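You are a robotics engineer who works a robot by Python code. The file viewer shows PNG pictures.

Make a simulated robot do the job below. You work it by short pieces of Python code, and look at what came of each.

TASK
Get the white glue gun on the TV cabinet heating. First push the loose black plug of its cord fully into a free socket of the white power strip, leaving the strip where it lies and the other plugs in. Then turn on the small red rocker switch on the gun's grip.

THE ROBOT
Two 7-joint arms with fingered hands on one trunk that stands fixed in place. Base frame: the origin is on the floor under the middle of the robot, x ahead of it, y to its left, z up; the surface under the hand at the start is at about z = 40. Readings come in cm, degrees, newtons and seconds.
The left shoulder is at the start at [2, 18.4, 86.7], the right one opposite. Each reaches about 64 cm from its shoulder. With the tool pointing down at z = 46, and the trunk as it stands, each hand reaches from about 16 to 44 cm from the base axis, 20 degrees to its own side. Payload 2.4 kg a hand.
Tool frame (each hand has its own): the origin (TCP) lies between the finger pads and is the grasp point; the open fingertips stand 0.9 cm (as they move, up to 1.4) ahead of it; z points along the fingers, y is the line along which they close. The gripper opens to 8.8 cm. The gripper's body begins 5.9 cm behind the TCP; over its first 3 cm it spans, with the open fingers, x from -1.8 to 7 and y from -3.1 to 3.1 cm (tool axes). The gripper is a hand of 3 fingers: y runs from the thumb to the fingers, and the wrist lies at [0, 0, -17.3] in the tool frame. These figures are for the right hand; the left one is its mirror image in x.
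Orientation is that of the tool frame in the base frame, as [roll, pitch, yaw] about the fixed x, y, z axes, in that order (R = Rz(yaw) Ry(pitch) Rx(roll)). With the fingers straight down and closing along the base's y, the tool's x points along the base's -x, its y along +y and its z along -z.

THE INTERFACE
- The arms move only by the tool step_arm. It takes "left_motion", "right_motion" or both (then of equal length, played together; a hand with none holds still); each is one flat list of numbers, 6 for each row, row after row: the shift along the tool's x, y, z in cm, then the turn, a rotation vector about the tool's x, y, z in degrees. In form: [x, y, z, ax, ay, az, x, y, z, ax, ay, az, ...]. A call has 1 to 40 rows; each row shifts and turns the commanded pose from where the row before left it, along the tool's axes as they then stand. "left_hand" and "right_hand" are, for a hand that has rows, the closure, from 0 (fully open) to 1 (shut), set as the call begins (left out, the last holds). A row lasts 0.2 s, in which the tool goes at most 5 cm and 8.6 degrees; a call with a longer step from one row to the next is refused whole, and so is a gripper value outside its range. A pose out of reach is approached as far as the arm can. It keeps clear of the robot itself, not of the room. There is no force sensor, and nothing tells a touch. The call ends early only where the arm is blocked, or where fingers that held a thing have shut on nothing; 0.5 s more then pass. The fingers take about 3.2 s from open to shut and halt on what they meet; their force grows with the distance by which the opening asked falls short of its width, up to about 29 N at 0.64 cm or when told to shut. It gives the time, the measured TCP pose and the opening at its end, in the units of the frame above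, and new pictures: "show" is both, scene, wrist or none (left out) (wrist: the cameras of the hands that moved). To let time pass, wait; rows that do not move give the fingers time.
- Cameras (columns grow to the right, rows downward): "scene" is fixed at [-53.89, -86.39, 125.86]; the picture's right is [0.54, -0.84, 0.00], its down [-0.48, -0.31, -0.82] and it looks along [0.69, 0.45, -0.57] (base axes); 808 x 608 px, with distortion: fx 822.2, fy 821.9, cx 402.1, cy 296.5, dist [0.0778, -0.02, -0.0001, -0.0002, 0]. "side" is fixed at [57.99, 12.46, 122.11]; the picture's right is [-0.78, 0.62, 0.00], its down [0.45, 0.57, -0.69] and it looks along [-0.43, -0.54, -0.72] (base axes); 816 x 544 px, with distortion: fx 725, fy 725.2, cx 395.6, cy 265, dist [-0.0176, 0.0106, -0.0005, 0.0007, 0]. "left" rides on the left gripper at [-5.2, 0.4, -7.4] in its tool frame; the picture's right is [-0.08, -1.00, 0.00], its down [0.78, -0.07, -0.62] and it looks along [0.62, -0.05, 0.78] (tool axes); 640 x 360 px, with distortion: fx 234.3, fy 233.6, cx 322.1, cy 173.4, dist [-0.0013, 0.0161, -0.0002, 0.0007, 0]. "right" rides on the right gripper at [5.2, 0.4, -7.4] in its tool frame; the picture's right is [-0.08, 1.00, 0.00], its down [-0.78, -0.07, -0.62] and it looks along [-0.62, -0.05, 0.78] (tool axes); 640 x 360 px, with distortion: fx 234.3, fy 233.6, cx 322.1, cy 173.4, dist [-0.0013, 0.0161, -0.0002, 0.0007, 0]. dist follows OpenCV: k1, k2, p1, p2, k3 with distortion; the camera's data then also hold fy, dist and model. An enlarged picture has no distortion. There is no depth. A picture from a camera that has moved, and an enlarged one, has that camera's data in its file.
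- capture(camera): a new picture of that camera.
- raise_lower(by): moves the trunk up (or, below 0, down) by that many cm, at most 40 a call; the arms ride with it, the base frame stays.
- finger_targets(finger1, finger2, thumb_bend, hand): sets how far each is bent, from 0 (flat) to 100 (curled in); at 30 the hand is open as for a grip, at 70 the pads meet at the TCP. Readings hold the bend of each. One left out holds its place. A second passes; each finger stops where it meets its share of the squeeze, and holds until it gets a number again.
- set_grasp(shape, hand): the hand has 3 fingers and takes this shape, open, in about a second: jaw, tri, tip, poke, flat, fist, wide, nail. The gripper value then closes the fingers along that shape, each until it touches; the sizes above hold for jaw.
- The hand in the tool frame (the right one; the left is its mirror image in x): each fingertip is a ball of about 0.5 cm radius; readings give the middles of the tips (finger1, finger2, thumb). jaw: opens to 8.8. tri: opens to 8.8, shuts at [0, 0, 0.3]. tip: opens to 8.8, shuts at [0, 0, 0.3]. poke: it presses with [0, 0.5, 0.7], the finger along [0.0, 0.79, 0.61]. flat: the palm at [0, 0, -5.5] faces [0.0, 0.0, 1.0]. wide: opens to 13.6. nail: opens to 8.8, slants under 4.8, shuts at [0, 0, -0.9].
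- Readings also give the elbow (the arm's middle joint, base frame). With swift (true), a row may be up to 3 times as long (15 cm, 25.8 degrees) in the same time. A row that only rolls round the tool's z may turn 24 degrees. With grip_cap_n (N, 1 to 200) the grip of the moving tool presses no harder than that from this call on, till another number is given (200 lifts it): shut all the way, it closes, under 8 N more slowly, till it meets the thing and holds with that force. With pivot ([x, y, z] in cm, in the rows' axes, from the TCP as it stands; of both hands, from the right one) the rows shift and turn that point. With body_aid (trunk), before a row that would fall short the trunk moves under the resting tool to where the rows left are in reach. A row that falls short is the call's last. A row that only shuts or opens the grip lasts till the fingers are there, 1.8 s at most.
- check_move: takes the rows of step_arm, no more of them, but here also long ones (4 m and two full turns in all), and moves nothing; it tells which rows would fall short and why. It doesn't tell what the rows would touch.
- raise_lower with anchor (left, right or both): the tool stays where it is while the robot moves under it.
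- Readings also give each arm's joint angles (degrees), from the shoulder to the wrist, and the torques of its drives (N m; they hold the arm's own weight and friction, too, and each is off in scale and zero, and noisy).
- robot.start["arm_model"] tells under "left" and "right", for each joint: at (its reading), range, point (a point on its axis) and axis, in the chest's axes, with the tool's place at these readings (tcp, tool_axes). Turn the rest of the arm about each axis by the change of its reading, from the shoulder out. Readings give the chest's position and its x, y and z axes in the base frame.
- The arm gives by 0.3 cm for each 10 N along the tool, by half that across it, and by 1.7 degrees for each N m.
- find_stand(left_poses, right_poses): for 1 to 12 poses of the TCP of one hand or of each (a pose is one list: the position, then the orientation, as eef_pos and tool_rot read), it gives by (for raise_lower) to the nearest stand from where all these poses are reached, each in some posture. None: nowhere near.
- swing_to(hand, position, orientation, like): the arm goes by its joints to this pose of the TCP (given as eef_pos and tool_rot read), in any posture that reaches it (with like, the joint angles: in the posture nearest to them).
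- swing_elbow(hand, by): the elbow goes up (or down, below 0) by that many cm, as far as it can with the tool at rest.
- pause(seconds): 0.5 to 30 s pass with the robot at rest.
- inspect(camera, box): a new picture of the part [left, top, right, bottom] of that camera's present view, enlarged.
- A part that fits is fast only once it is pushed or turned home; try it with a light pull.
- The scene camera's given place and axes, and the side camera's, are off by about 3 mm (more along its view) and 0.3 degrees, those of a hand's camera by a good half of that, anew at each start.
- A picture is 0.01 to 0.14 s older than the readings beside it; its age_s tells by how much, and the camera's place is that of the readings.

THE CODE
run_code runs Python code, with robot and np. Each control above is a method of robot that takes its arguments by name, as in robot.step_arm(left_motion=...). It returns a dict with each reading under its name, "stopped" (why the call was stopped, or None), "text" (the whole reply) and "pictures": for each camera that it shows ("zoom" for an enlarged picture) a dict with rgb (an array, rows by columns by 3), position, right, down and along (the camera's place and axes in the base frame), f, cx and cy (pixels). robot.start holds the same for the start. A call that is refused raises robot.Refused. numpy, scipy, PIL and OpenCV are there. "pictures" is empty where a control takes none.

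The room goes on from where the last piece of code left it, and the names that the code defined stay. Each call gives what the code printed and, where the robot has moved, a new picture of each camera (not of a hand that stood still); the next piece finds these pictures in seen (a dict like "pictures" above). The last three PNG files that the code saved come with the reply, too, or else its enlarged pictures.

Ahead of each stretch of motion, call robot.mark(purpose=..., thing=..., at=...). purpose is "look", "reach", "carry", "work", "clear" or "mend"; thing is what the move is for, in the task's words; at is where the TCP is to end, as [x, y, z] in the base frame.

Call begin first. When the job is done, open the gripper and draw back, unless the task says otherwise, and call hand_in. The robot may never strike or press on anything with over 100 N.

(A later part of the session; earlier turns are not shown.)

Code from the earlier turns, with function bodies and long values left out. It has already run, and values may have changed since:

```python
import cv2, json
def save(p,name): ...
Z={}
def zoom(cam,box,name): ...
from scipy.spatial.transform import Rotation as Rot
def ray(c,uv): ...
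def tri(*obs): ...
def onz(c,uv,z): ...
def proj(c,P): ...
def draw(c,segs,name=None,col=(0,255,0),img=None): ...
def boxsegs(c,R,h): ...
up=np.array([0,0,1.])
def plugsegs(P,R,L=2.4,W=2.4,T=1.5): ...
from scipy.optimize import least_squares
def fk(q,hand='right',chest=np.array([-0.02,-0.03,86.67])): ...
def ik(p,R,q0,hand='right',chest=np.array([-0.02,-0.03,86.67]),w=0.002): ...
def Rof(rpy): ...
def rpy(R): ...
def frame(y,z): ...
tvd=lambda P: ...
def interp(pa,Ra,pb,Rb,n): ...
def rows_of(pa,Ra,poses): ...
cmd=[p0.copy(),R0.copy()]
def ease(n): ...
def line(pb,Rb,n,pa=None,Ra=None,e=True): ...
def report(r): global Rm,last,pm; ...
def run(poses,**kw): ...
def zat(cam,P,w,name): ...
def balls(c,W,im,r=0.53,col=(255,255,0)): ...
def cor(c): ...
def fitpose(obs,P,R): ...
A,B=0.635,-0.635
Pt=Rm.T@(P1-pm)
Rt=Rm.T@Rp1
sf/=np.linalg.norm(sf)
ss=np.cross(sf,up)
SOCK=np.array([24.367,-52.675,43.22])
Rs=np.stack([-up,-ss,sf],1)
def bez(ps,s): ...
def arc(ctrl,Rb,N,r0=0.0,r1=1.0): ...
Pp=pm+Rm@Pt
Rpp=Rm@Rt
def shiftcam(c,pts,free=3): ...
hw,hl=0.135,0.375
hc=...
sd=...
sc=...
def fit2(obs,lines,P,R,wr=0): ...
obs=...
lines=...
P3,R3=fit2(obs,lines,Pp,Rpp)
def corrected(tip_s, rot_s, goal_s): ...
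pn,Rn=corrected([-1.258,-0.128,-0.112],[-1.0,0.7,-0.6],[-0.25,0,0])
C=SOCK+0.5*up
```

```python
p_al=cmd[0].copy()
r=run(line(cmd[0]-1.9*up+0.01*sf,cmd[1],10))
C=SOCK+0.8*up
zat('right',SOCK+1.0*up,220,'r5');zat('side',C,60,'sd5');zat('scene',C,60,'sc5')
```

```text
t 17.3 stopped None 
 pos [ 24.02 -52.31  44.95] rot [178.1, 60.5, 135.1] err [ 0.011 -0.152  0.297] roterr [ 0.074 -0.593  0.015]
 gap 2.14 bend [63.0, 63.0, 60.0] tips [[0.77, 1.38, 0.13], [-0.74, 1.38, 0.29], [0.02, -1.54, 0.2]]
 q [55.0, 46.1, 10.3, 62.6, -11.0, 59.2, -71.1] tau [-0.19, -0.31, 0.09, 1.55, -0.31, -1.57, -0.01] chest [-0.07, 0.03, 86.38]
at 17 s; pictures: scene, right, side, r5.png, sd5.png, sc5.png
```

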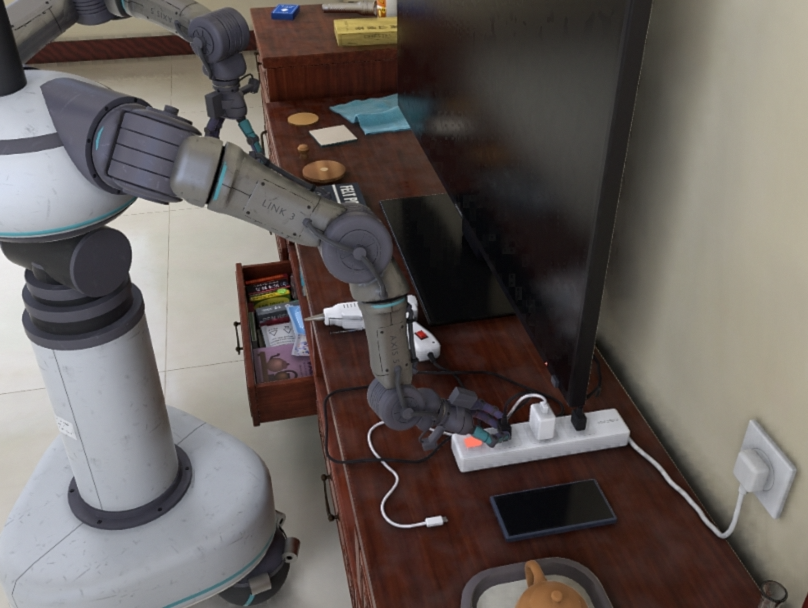

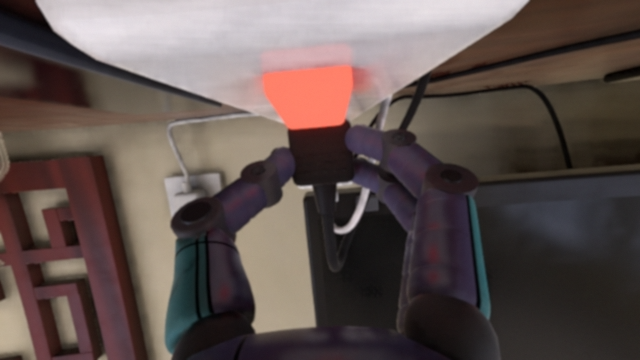

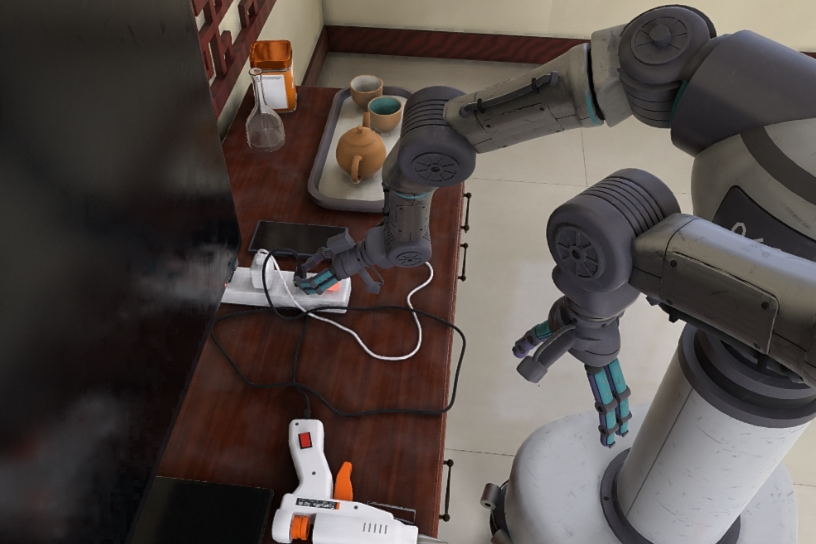

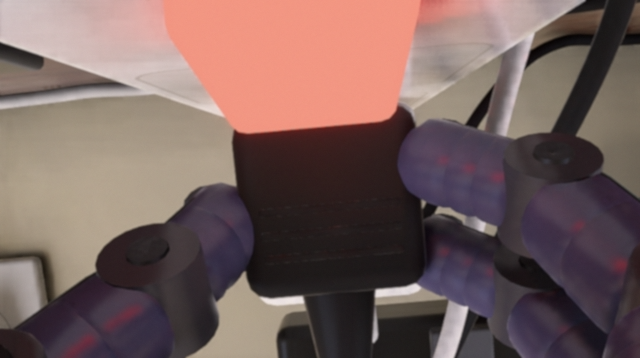

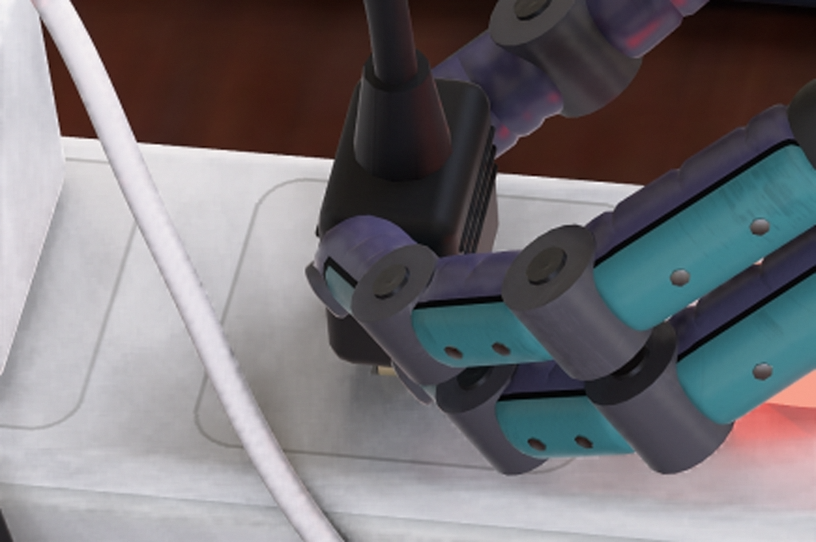

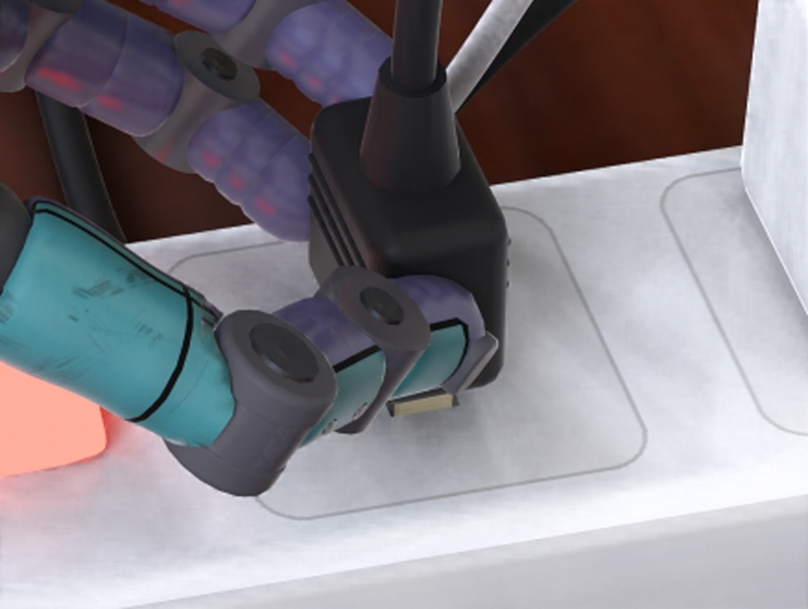

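```python
print('relief top before',Rs.T@(tri((cor(Z['sd5']),(396,68)),(cor(Z['sc5']),(413,77)))[0]-SOCK))
r=run(line(cmd[0]-0.65*up,cmd[1],5))
zat('right',SOCK+1.0*up,220,'r6');zat('side',C,60,'sd6');zat('scene',C,60,'sc6')
```

```text
relief top before [-4.034 -0.012  0.159]
t 18.5 stopped None 
 pos [ 24.01 -52.24  44.55] rot [178.0, 60.7, 135.2] err [ 0.001 -0.082  0.547] roterr [-0.113 -0.791 -0.042]
 gap 2.21 bend [63.0, 63.0, 59.0] tips [[0.77, 1.38, 0.13], [-0.74, 1.38, 0.29], [0.01, -1.54, 0.15]]
 q [52.7, 45.1, 11.0, 59.8, -10.2, 58.4, -70.4] tau [-0.58, -2.44, 0.5, 2.08, -0.69, -2.08, -0.01] chest [-0.09, 0.06, 86.38]
at 19 s; pictures: scene, right, side, r6.png, sd6.png, sc6.png
```

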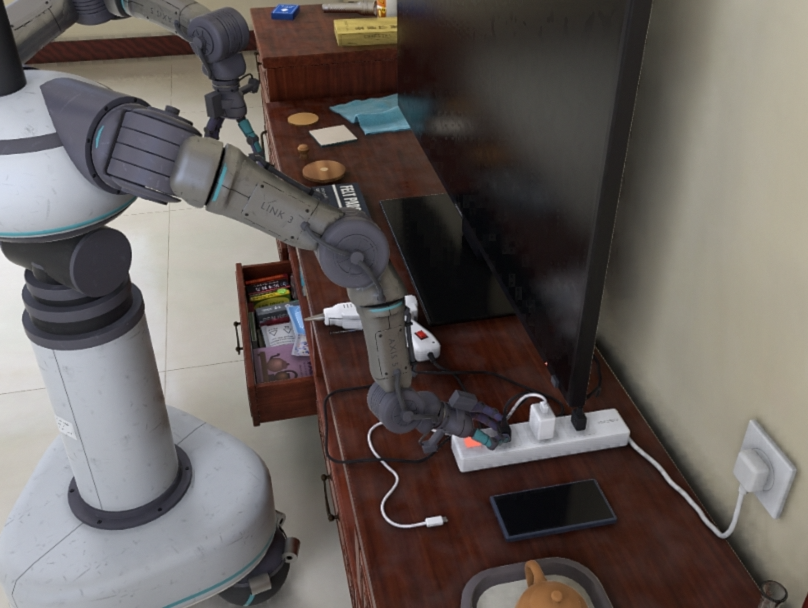

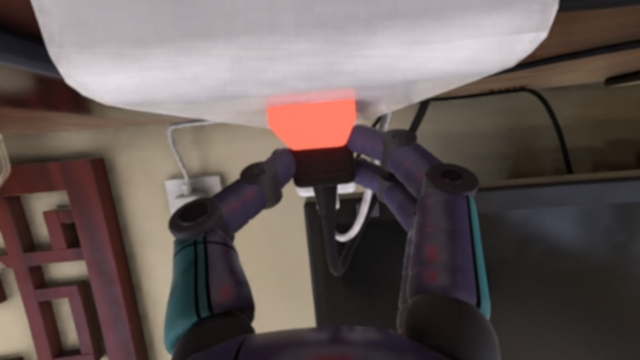

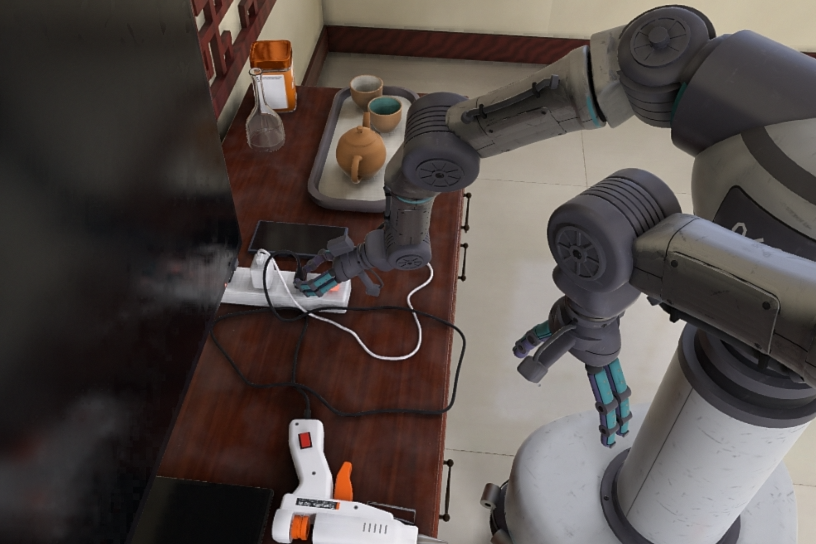

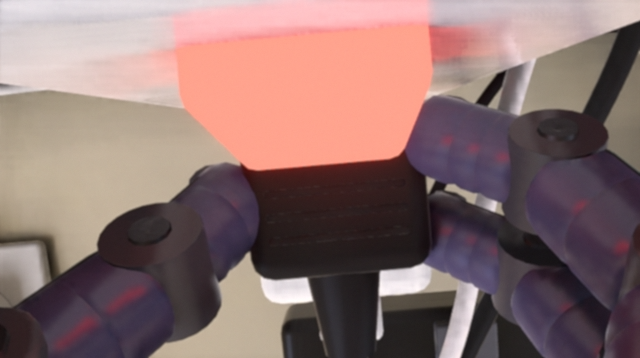

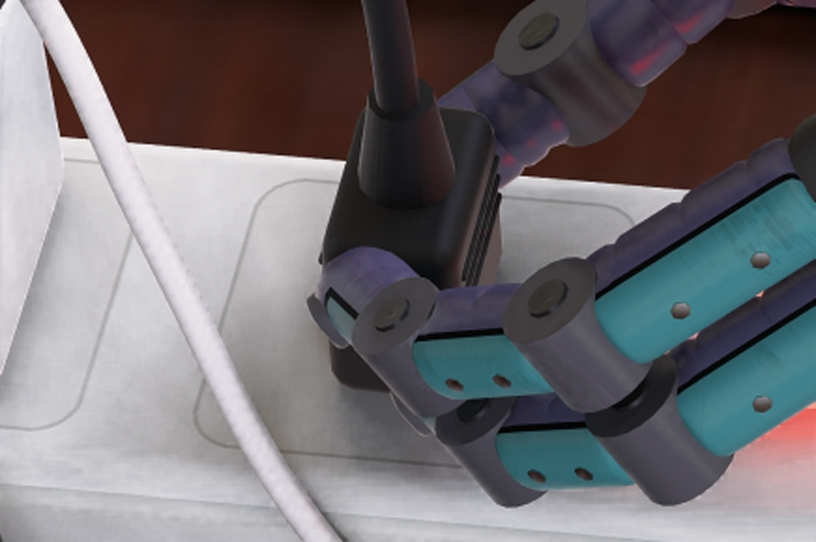

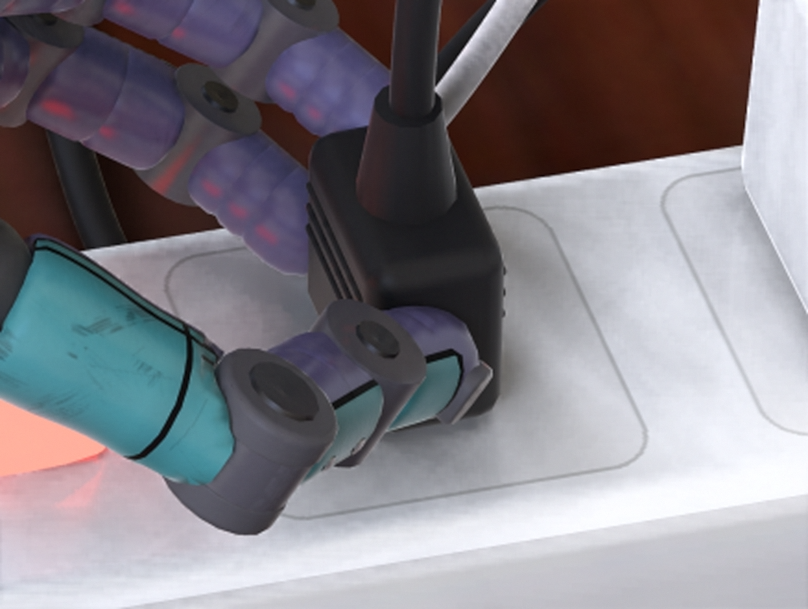

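```python
print('relief top now',Rs.T@(tri((cor(Z['sd6']),(399,96)),(cor(Z['sc6']),(410,107)))[0]-SOCK),'seated is about -3.62')
r=run(line(cmd[0]-0.3*up-0.04*sf,cmd[1],3))
zat('side',C,60,'sd7');zat('scene',C,60,'sc7')
def track(a,b,box):
    A_=cv2.cvtColor(Z[a]['rgb'],cv2.COLOR_RGB2GRAY);B_=cv2.cvtColor(Z[b]['rgb'],cv2.COLOR_RGB2GRAY)
    t=A_[box[1]:box[3],box[0]:box[2]];m=cv2.matchTemplate(B_,t,cv2.TM_CCOEFF_NORMED);_,v,_,l=cv2.minMaxLoc(m);return np.array(l)-box[:2],round(v,3)
print(track('sd6','sd7',[335,85,440,225]),track('sc6','sc7',[380,130,520,290]))
zat('side',SOCK+7*sf,130,'sd7w')
```

```text
relief top now [-3.611 -0.019  0.154] seated is about -3.62
t 19.3 stopped None 
 pos [ 24.13 -52.35  44.28] rot [178.0, 61.0, 135.0] err [ 0.093 -0.164  0.577] roterr [ 0.061 -1.095  0.046]
 gap 2.22 bend [63.0, 63.0, 59.0] tips [[0.77, 1.38, 0.13], [-0.74, 1.38, 0.29], [-0.04, -1.35, 0.1]]
 q [51.8, 44.8, 11.3, 58.6, -10.1, 58.1, -69.9] tau [-2.88, -2.83, 0.14, 3.9, -0.63, -2.98, -0.03] chest [0.03, 0.09, 86.39]
(array([-6,  0]), 0.956) (array([6, 0]), 0.989)
at 19 s; pictures: scene, side, sd7.png, sc7.png, sd7w.png
```

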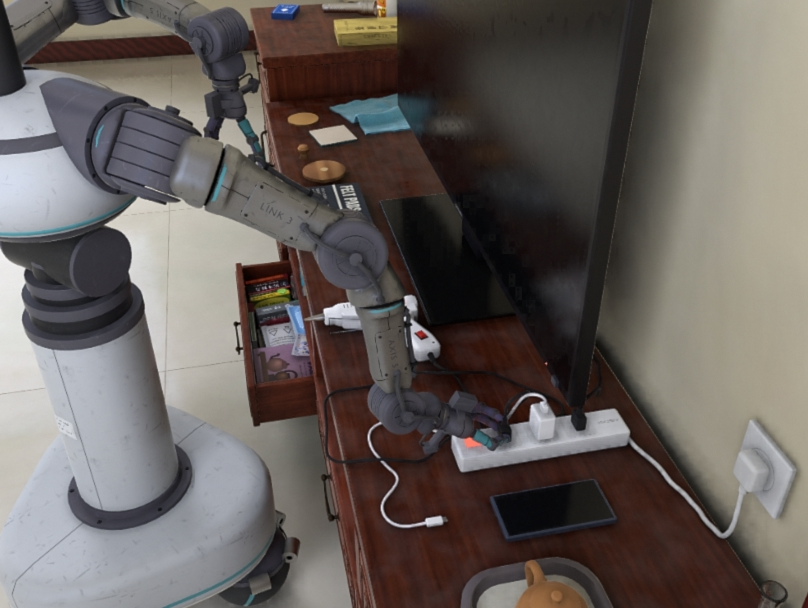

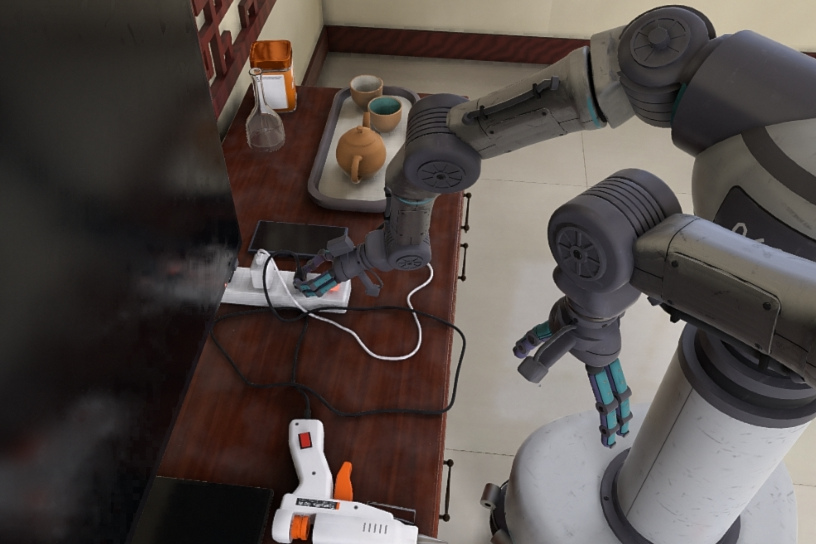

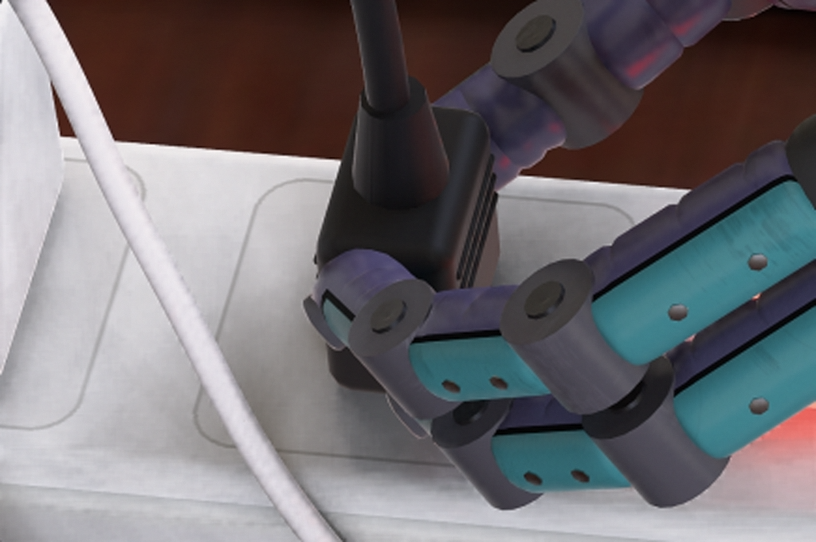

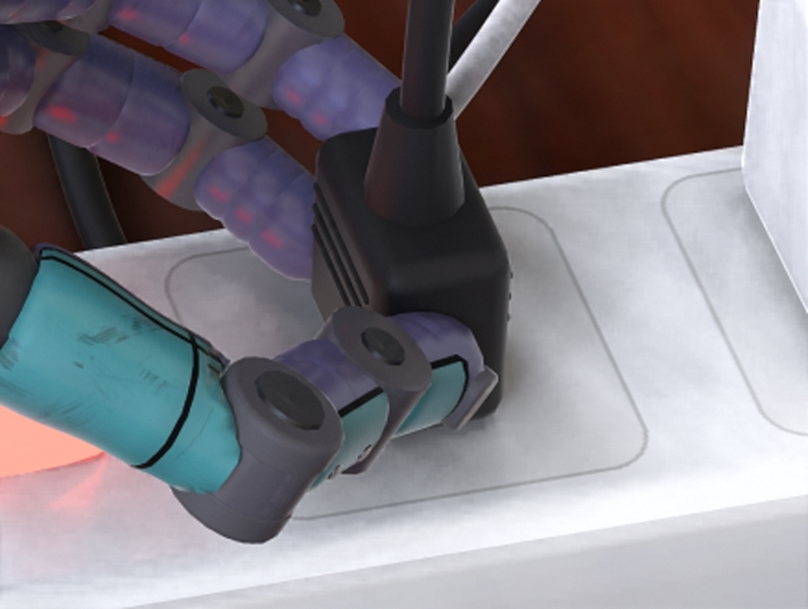

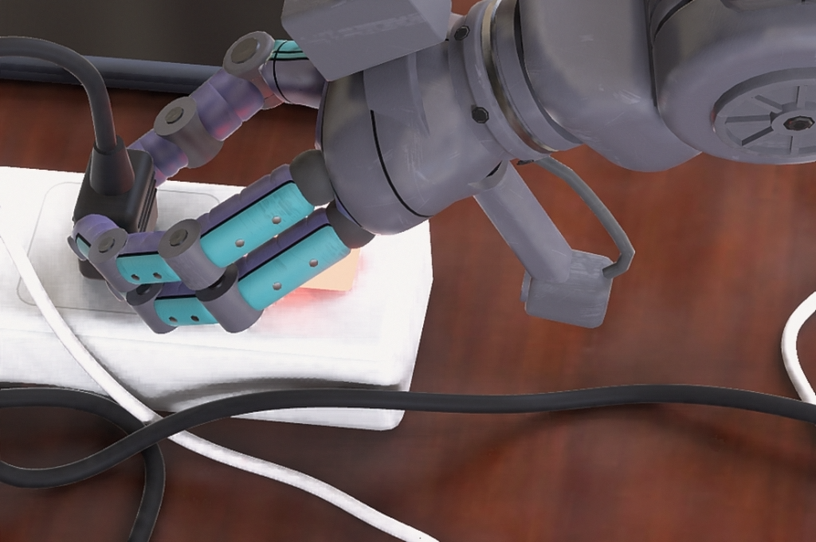

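```python
t=cmd[0]+0.95*up
robot.mark(purpose='work',thing='check the seated black plug with a light pull',at=[float(x) for x in t])
r=run(line(t,cmd[1],5))
zat('side',C,60,'sd8');zat('scene',C,60,'sc8')
print('plug',track('sd7','sd8',[335,85,440,225]),track('sc7','sc8',[380,130,520,290]))
print('strip',track('sc7','sc8',[540,380,700,500]))
```

```text
t 20.7 stopped None 
 pos [ 24.03 -52.31  44.65] rot [178.1, 60.0, 135.2] err [-0.007 -0.124 -0.003] roterr [-0.013 -0.092 -0.018]
 gap 2.17 bend [62.0, 62.0, 59.0] tips [[0.8, 1.44, 0.3], [-0.74, 1.38, 0.29], [-0.01, -1.57, 0.12]]
 q [54.3, 45.7, 10.2, 61.7, -10.9, 58.4, -70.6] tau [3.68, 3.4, -0.61, -0.23, 0.04, 0.07, -0.09] chest [-0.02, -0.01, 86.46]
plug (array([-3,  1]), 0.956) (array([ 1, -2]), 0.995)
strip (array([-3, -2]), 0.992)
at 21 s; pictures: scene, side, sd8.png, sc8.png
```

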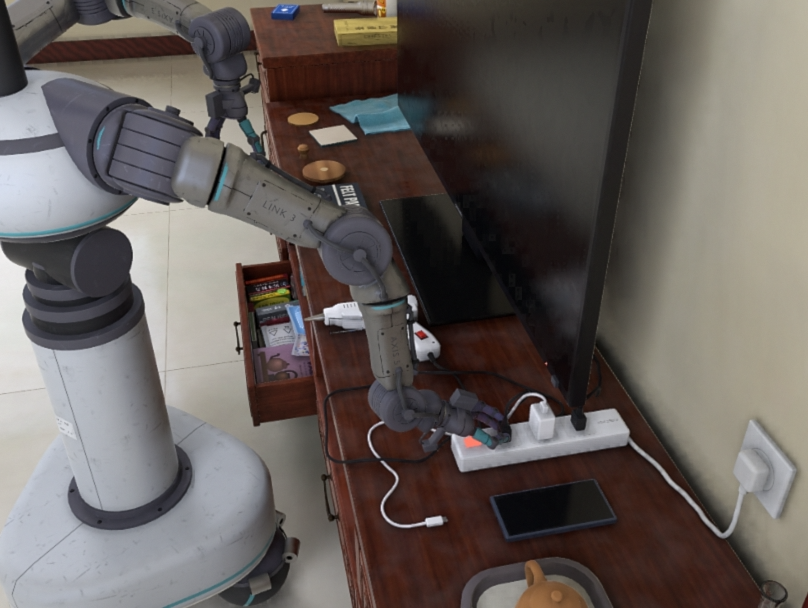

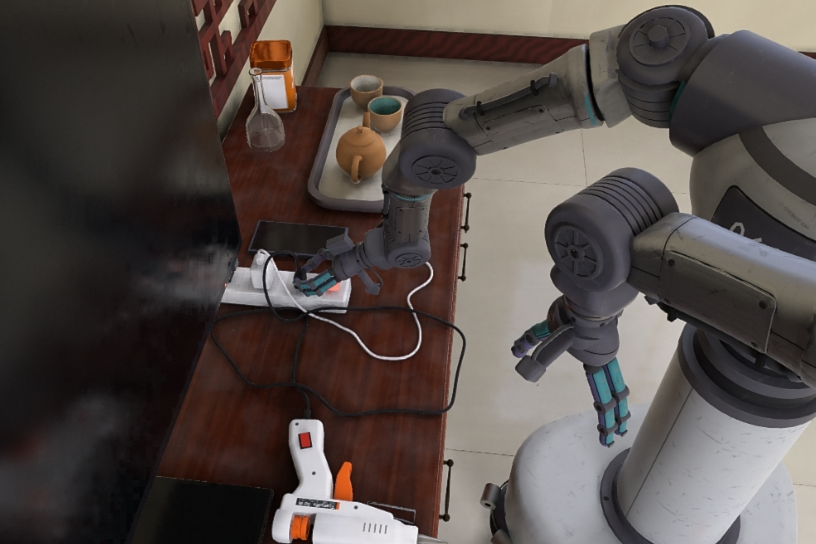

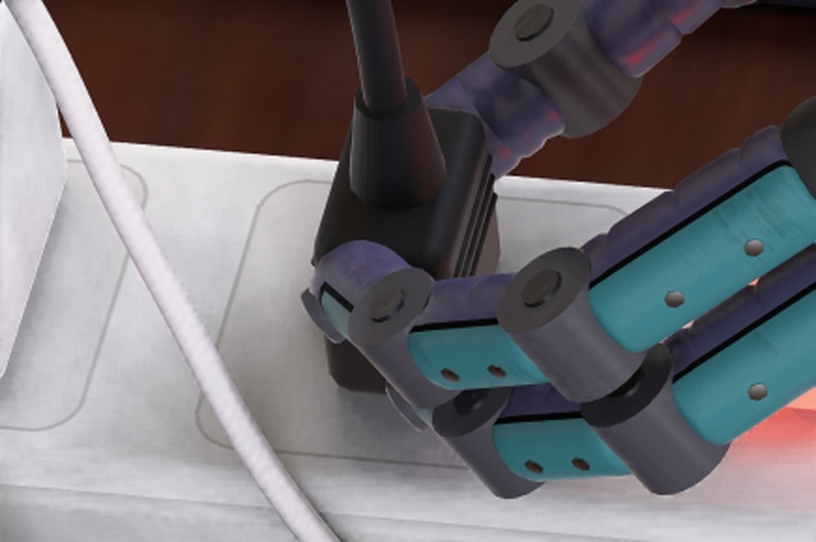

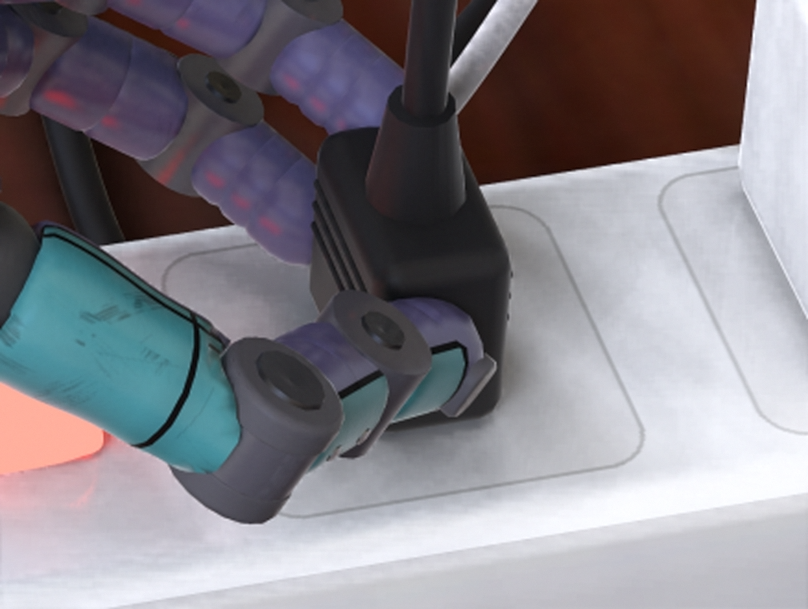

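```python
t=cmd[0]+0.2*up
robot.mark(purpose='work',thing='check the seated black plug with a light pull',at=[float(x) for x in t])
r=run(line(t,cmd[1],2))
zat('side',C,60,'sd9');zat('scene',C,60,'sc9')
print('plug',track('sd8','sd9',[335,85,440,225]),track('sc8','sc9',[380,130,520,290]))
print('strip',track('sc8','sc9',[540,380,700,500]))
```

```text
t 21.6 stopped None 
 pos [ 24.03 -52.3   44.7 ] rot [178.2, 59.9, 135.3] err [-0.007 -0.114 -0.153] roterr [ 0.001  0.01  -0.065]
 gap 2.19 bend [62.0, 62.0, 60.0] tips [[0.8, 1.44, 0.3], [-0.74, 1.38, 0.29], [-0.01, -1.57, 0.12]]
 q [55.0, 46.0, 9.9, 62.4, -11.0, 58.6, -70.8] tau [3.77, 3.9, -0.44, -1.58, 0.18, 0.39, -0.01] chest [-0.01, -0.02, 86.46]
plug (array([-4, -4]), 0.968) (array([ 3, -6]), 0.997)
strip (array([ 1, -6]), 0.997)
at 22 s; pictures: scene, side, sd9.png, sc9.png
```

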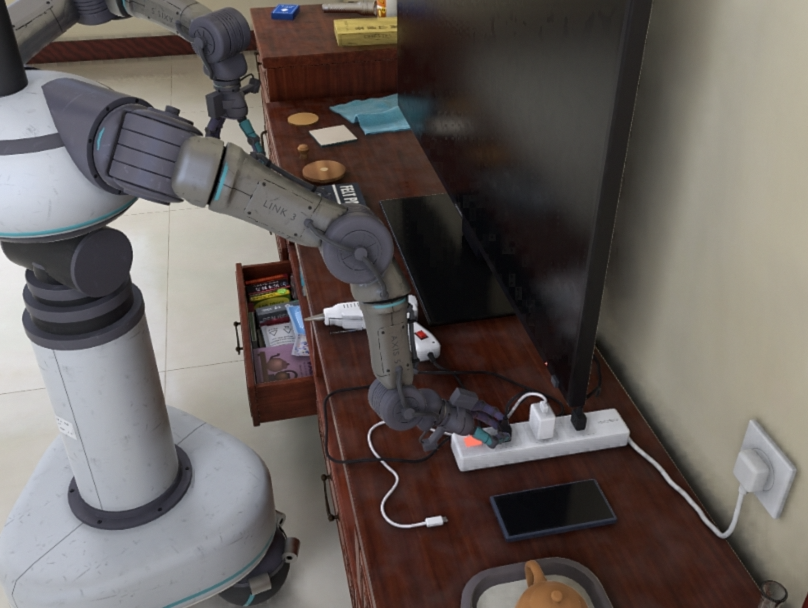

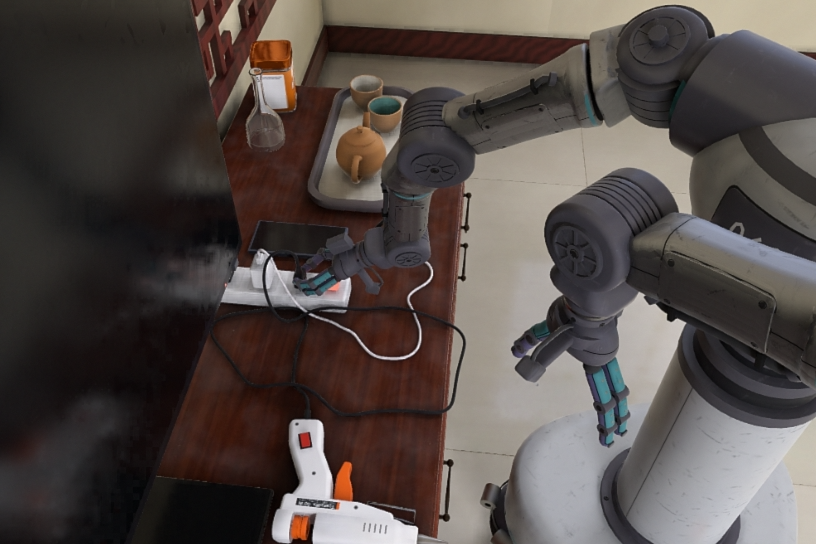

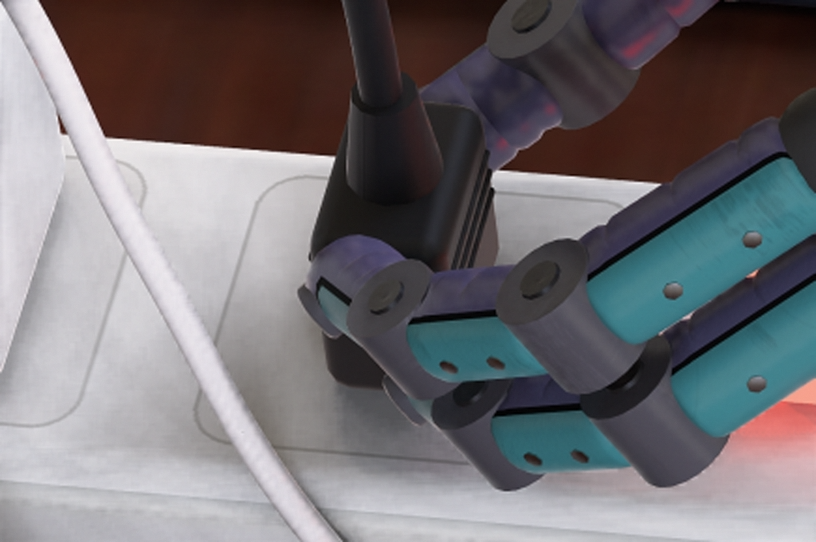

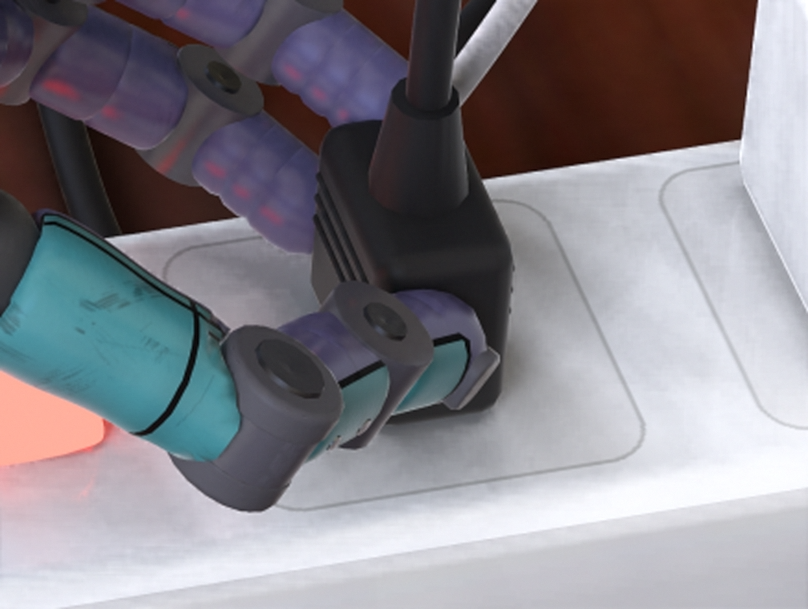

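```python
cs_=[tri((Z['side_sw'],a),(Z['scene_sw'],b)) for a,b in [((308,192),(468,295)),((413,173),(396,320)),((441,338),(316,269)),((335,358),(386,243))]]
for c in cs_: print(c)
RK=np.array([c[0] for c in cs_])
t=cmd[0]-0.35*up
back=t+5.0*sf+7.0*up+1.0*ss
robot.mark(purpose='clear',thing='black plug, seated in the power strip',at=[float(x) for x in back])
r=run(line(t,cmd[1],2))
r=run([(cmd[0],cmd[1])],right_hand=0.56)
assert r['right_finger_gap']>3.3
Rb=cmd[1]@Rot.from_rotvec([0,np.radians(10),0]).as_matrix()
print('z after',Rb[:,2],'z before',cmd[1][:,2])
r=run(arc([t+3.5*sf+2.5*up,back],Rb,8,0.25,1.0))
zat('side',C,60,'sd10');zat('scene',C,60,'sc10');zat('right',SOCK+1.0*up,200,'r10')
print('plug',track('sd7','sd10',[335,85,440,225]),track('sc7','sc10',[380,130,520,290]))
print('strip',track('sc7','sc10',[540,380,700,500]))
```

```text
(array([ 38.32 , -31.316,  43.74 ]), [0.003, 0.003])
(array([ 37.488, -30.905,  43.762]), [0.031, 0.031])
(array([ 38.141, -29.513,  43.438]), [0.03, 0.03])
(array([ 38.976, -29.909,  43.428]), [0.01, 0.01])
t 22.5 stopped None 
 pos [ 24.15 -52.33  44.64] rot [178.1, 60.1, 135.3] err [ 0.113 -0.144  0.137] roterr [-0.099 -0.19  -0.072]
 gap 2.16 bend [62.0, 62.0, 60.0] tips [[0.8, 1.44, 0.3], [-0.74, 1.38, 0.29], [-0.01, -1.57, 0.12]]
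 q [54.0, 45.5, 10.3, 61.1, -10.7, 58.3, -70.4] tau [2.77, 2.79, -0.43, -0.6, 0.01, -0.17, -0.06] chest [-0.04, 0.02, 86.47]
t 23.8 stopped None 
 pos [ 24.16 -52.43  44.33] rot [178.2, 60.0, 135.3] err [ 0.123 -0.244 -0.173] roterr [ 0.001 -0.09  -0.068]
 gap 3.87 bend [53.0, 52.0, 52.0] tips [[0.9, 2.43, 0.3], [-0.81, 2.49, 0.26], [-0.01, -2.5, 0.31]]
 q [53.6, 45.3, 10.5, 60.5, -10.5, 57.9, -70.4] tau [3.62, 3.68, -0.59, -0.87, 0.04, 0.19, -0.03] chest [-0.02, -0.01, 86.46]
z after [ 0.565 -0.516 -0.644] z before [ 0.637 -0.586 -0.501]
t 25.8 stopped None 
 pos [ 21.17 -48.08  51.38] rot [178.4, 49.9, 135.4] err [-0.012 -0.118 -0.123] roterr [0.108 0.007 0.184]
 gap 3.83 bend [53.0, 52.0, 53.0] tips [[0.88, 2.45, 0.29], [-0.81, 2.49, 0.26], [-0.01, -2.5, 0.31]]
 q [91.6, 56.7, -9.1, 101.6, -18.0, 62.3, -83.3] tau [3.1, -0.86, -0.25, -0.4, 0.06, 0.19, -0.03] chest [0.11, -0.08, 86.73]
plug (array([-9,  3]), 0.893) (array([ 5, -4]), 0.99)
strip (array([-3, -3]), 0.983)
at 26 s; pictures: scene, right, side, sd10.png, sc10.png, r10.png
```

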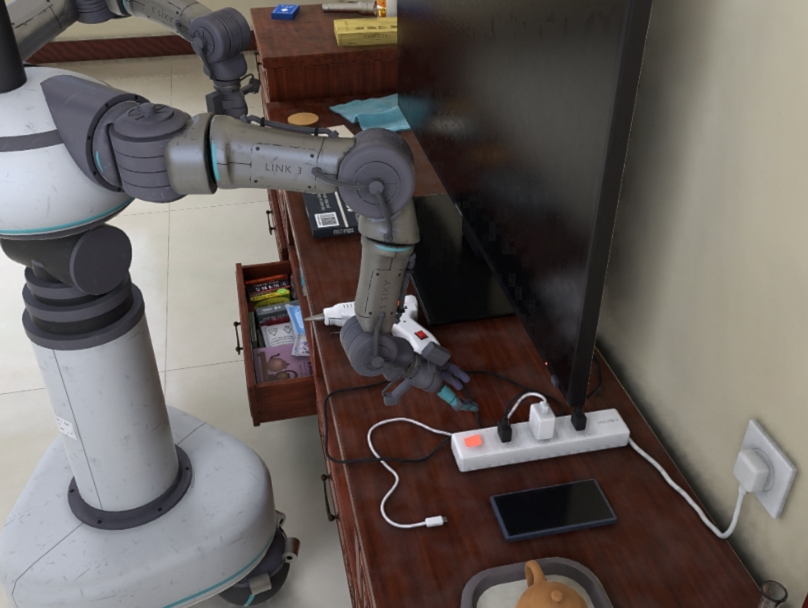

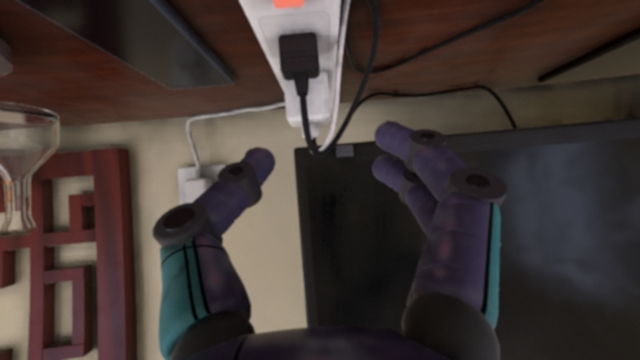

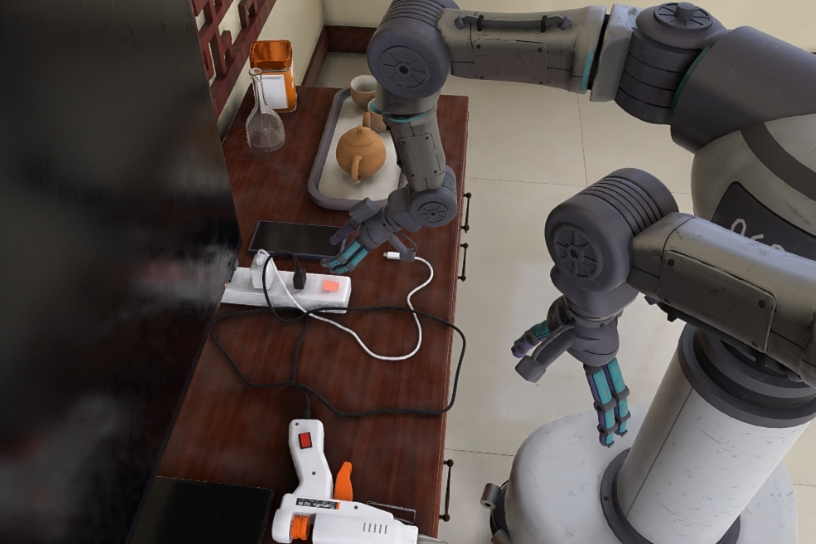

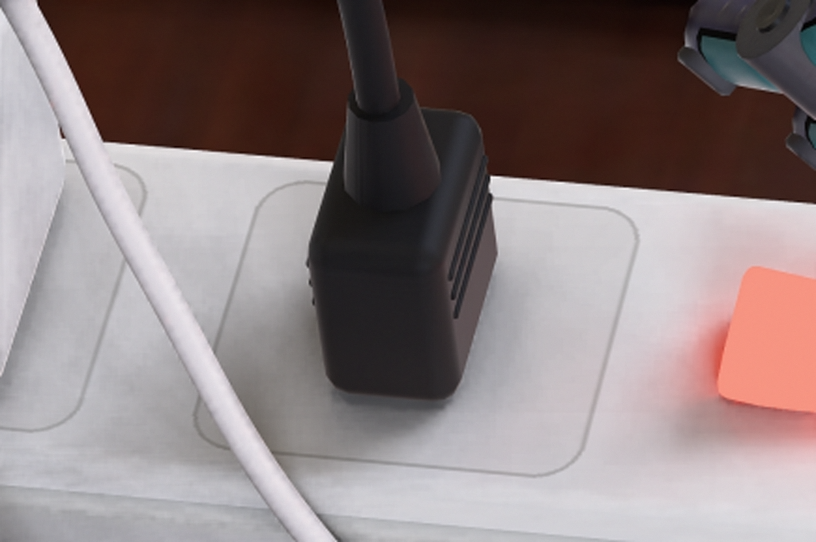

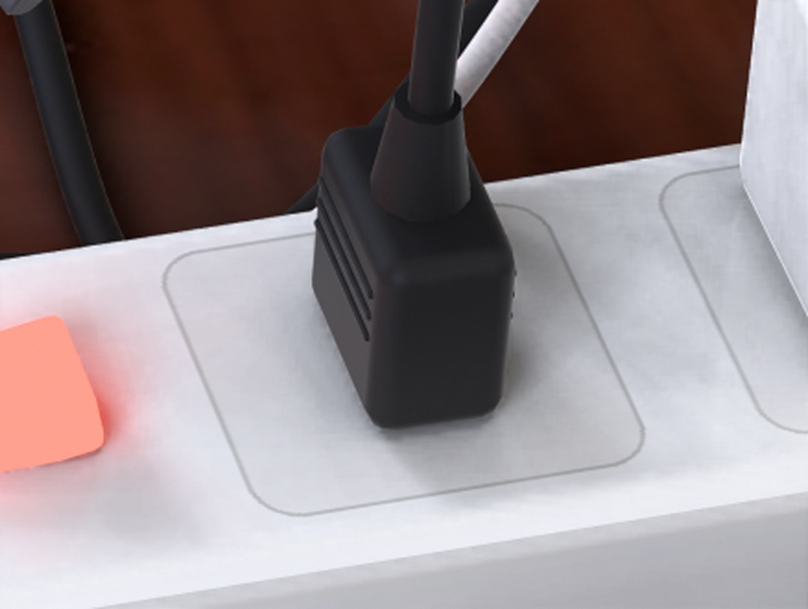

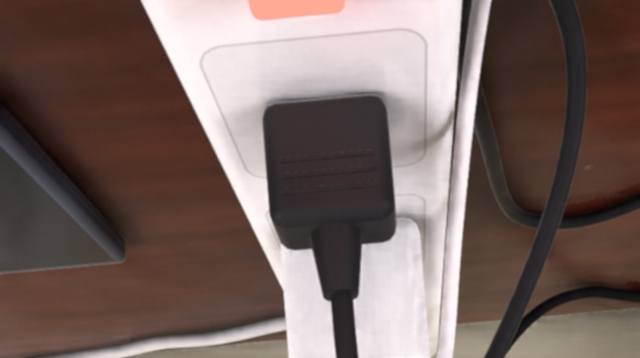

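```python
print('relief top now',Rs.T@(tri((cor(Z['sd10']),(379,97)),(cor(Z['sc10']),(428,104)))[0]-SOCK))
zoom('side',[280,420,335,460],'side_sw2');zoom('scene',[400,318,444,351],'scene_sw2')
print('gun moved?',track('side_sw','side_sw2',[230,20,500,420]),track('scene_sw','scene_sw2',[270,220,520,400]))
hi=(RK[0]+RK[1])/2;lo=(RK[2]+RK[3])/2
PR=hi+0.12*(lo-hi);print('press point',PR)
robot.mark(purpose='reach',thing="red rocker switch on the glue gun's grip",at=[float(x) for x in PR+0.8*up])
r=robot.set_grasp(shape='poke',hand='right');report(r);print(r['text'])
zat('side',pm-3*Rm[:,2],150,'sd11');zat('scene',pm-3*Rm[:,2],150,'sc11');save(robot.capture(camera='right')['pictures']['right'],'r11.png')
```

```text
relief top now [-3.592 -0.042 -0.054]
gun moved? (array([0, 0]), 0.999) (array([0, 0]), 0.999)
press point [ 37.983 -30.943  43.713]
t 27.4 stopped None 
 pos [ 21.18 -48.1   51.36] rot [178.5, 49.8, 135.4] err [-0.002 -0.138 -0.143] roterr [0.208 0.107 0.187]
 gap 0.04 bend [80.0, 79.0, 99.0] tips [[0.85, 0.61, -2.01], [-0.81, 0.74, -1.9], [0.02, 0.46, 0.24]]
 q [91.5, 56.7, -9.1, 101.5, -18.0, 62.3, -83.2] tau [3.46, -0.28, -0.28, -0.31, 0.01, 0.15, -0.04] chest [0.11, -0.08, 86.73]
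clock: 27.4
left_eef_pos: [27.2, -4.98, 73.63]
left_tool_rot: [179.9, 0.0, -180.0]
left_finger_gap: 8.81
left_shape: jaw
left_bend: [30.0, 30.0, 30.0]
left_fingertips: [[-0.76, 4.93, 0.32], [0.83, 4.86, 0.24], [0.07, -5.03, 0.26]]
left_joint angles: [111.4, 1.9, 77.6, 96.3, 110.5, 76.9, -0.2]
left_joint torques: [5.87, 0.69, 2.93, -0.7, -0.03, 0.02, 0.0]
left_elbow: [24.57, 16.68, 94.97]
right_eef_pos: [21.18, -48.1, 51.36]
right_tool_rot: [178.5, 49.8, 135.4]
right_finger_gap: 0.04
right_shape: poke
right_bend: [80.0, 79.0, 99.0]
right_fingertips: [[0.85, 0.61, -2.01], [-0.81, 0.74, -1.9], [0.02, 0.46, 0.24]]
right_joint angles: [91.5, 56.7, -9.1, 101.5, -18.0, 62.3, -83.2]
right_joint torques: [3.46, -0.28, -0.28, -0.31, 0.01, 0.15, -0.04]
right_elbow: [14.95, -38.69, 84.45]
trunk travel left (down, up): [-8.1, 74.9]
chest position: [0.11, -0.08, 86.73]
chest axes: [[1.0, 0.0, -0.0002], [0.0, 1.0, 0.0002], [0.0002, -0.0002, 1.0]]
at 27 s; pictures: scene, right, side, sd11.png, sc11.png, r11.png
```

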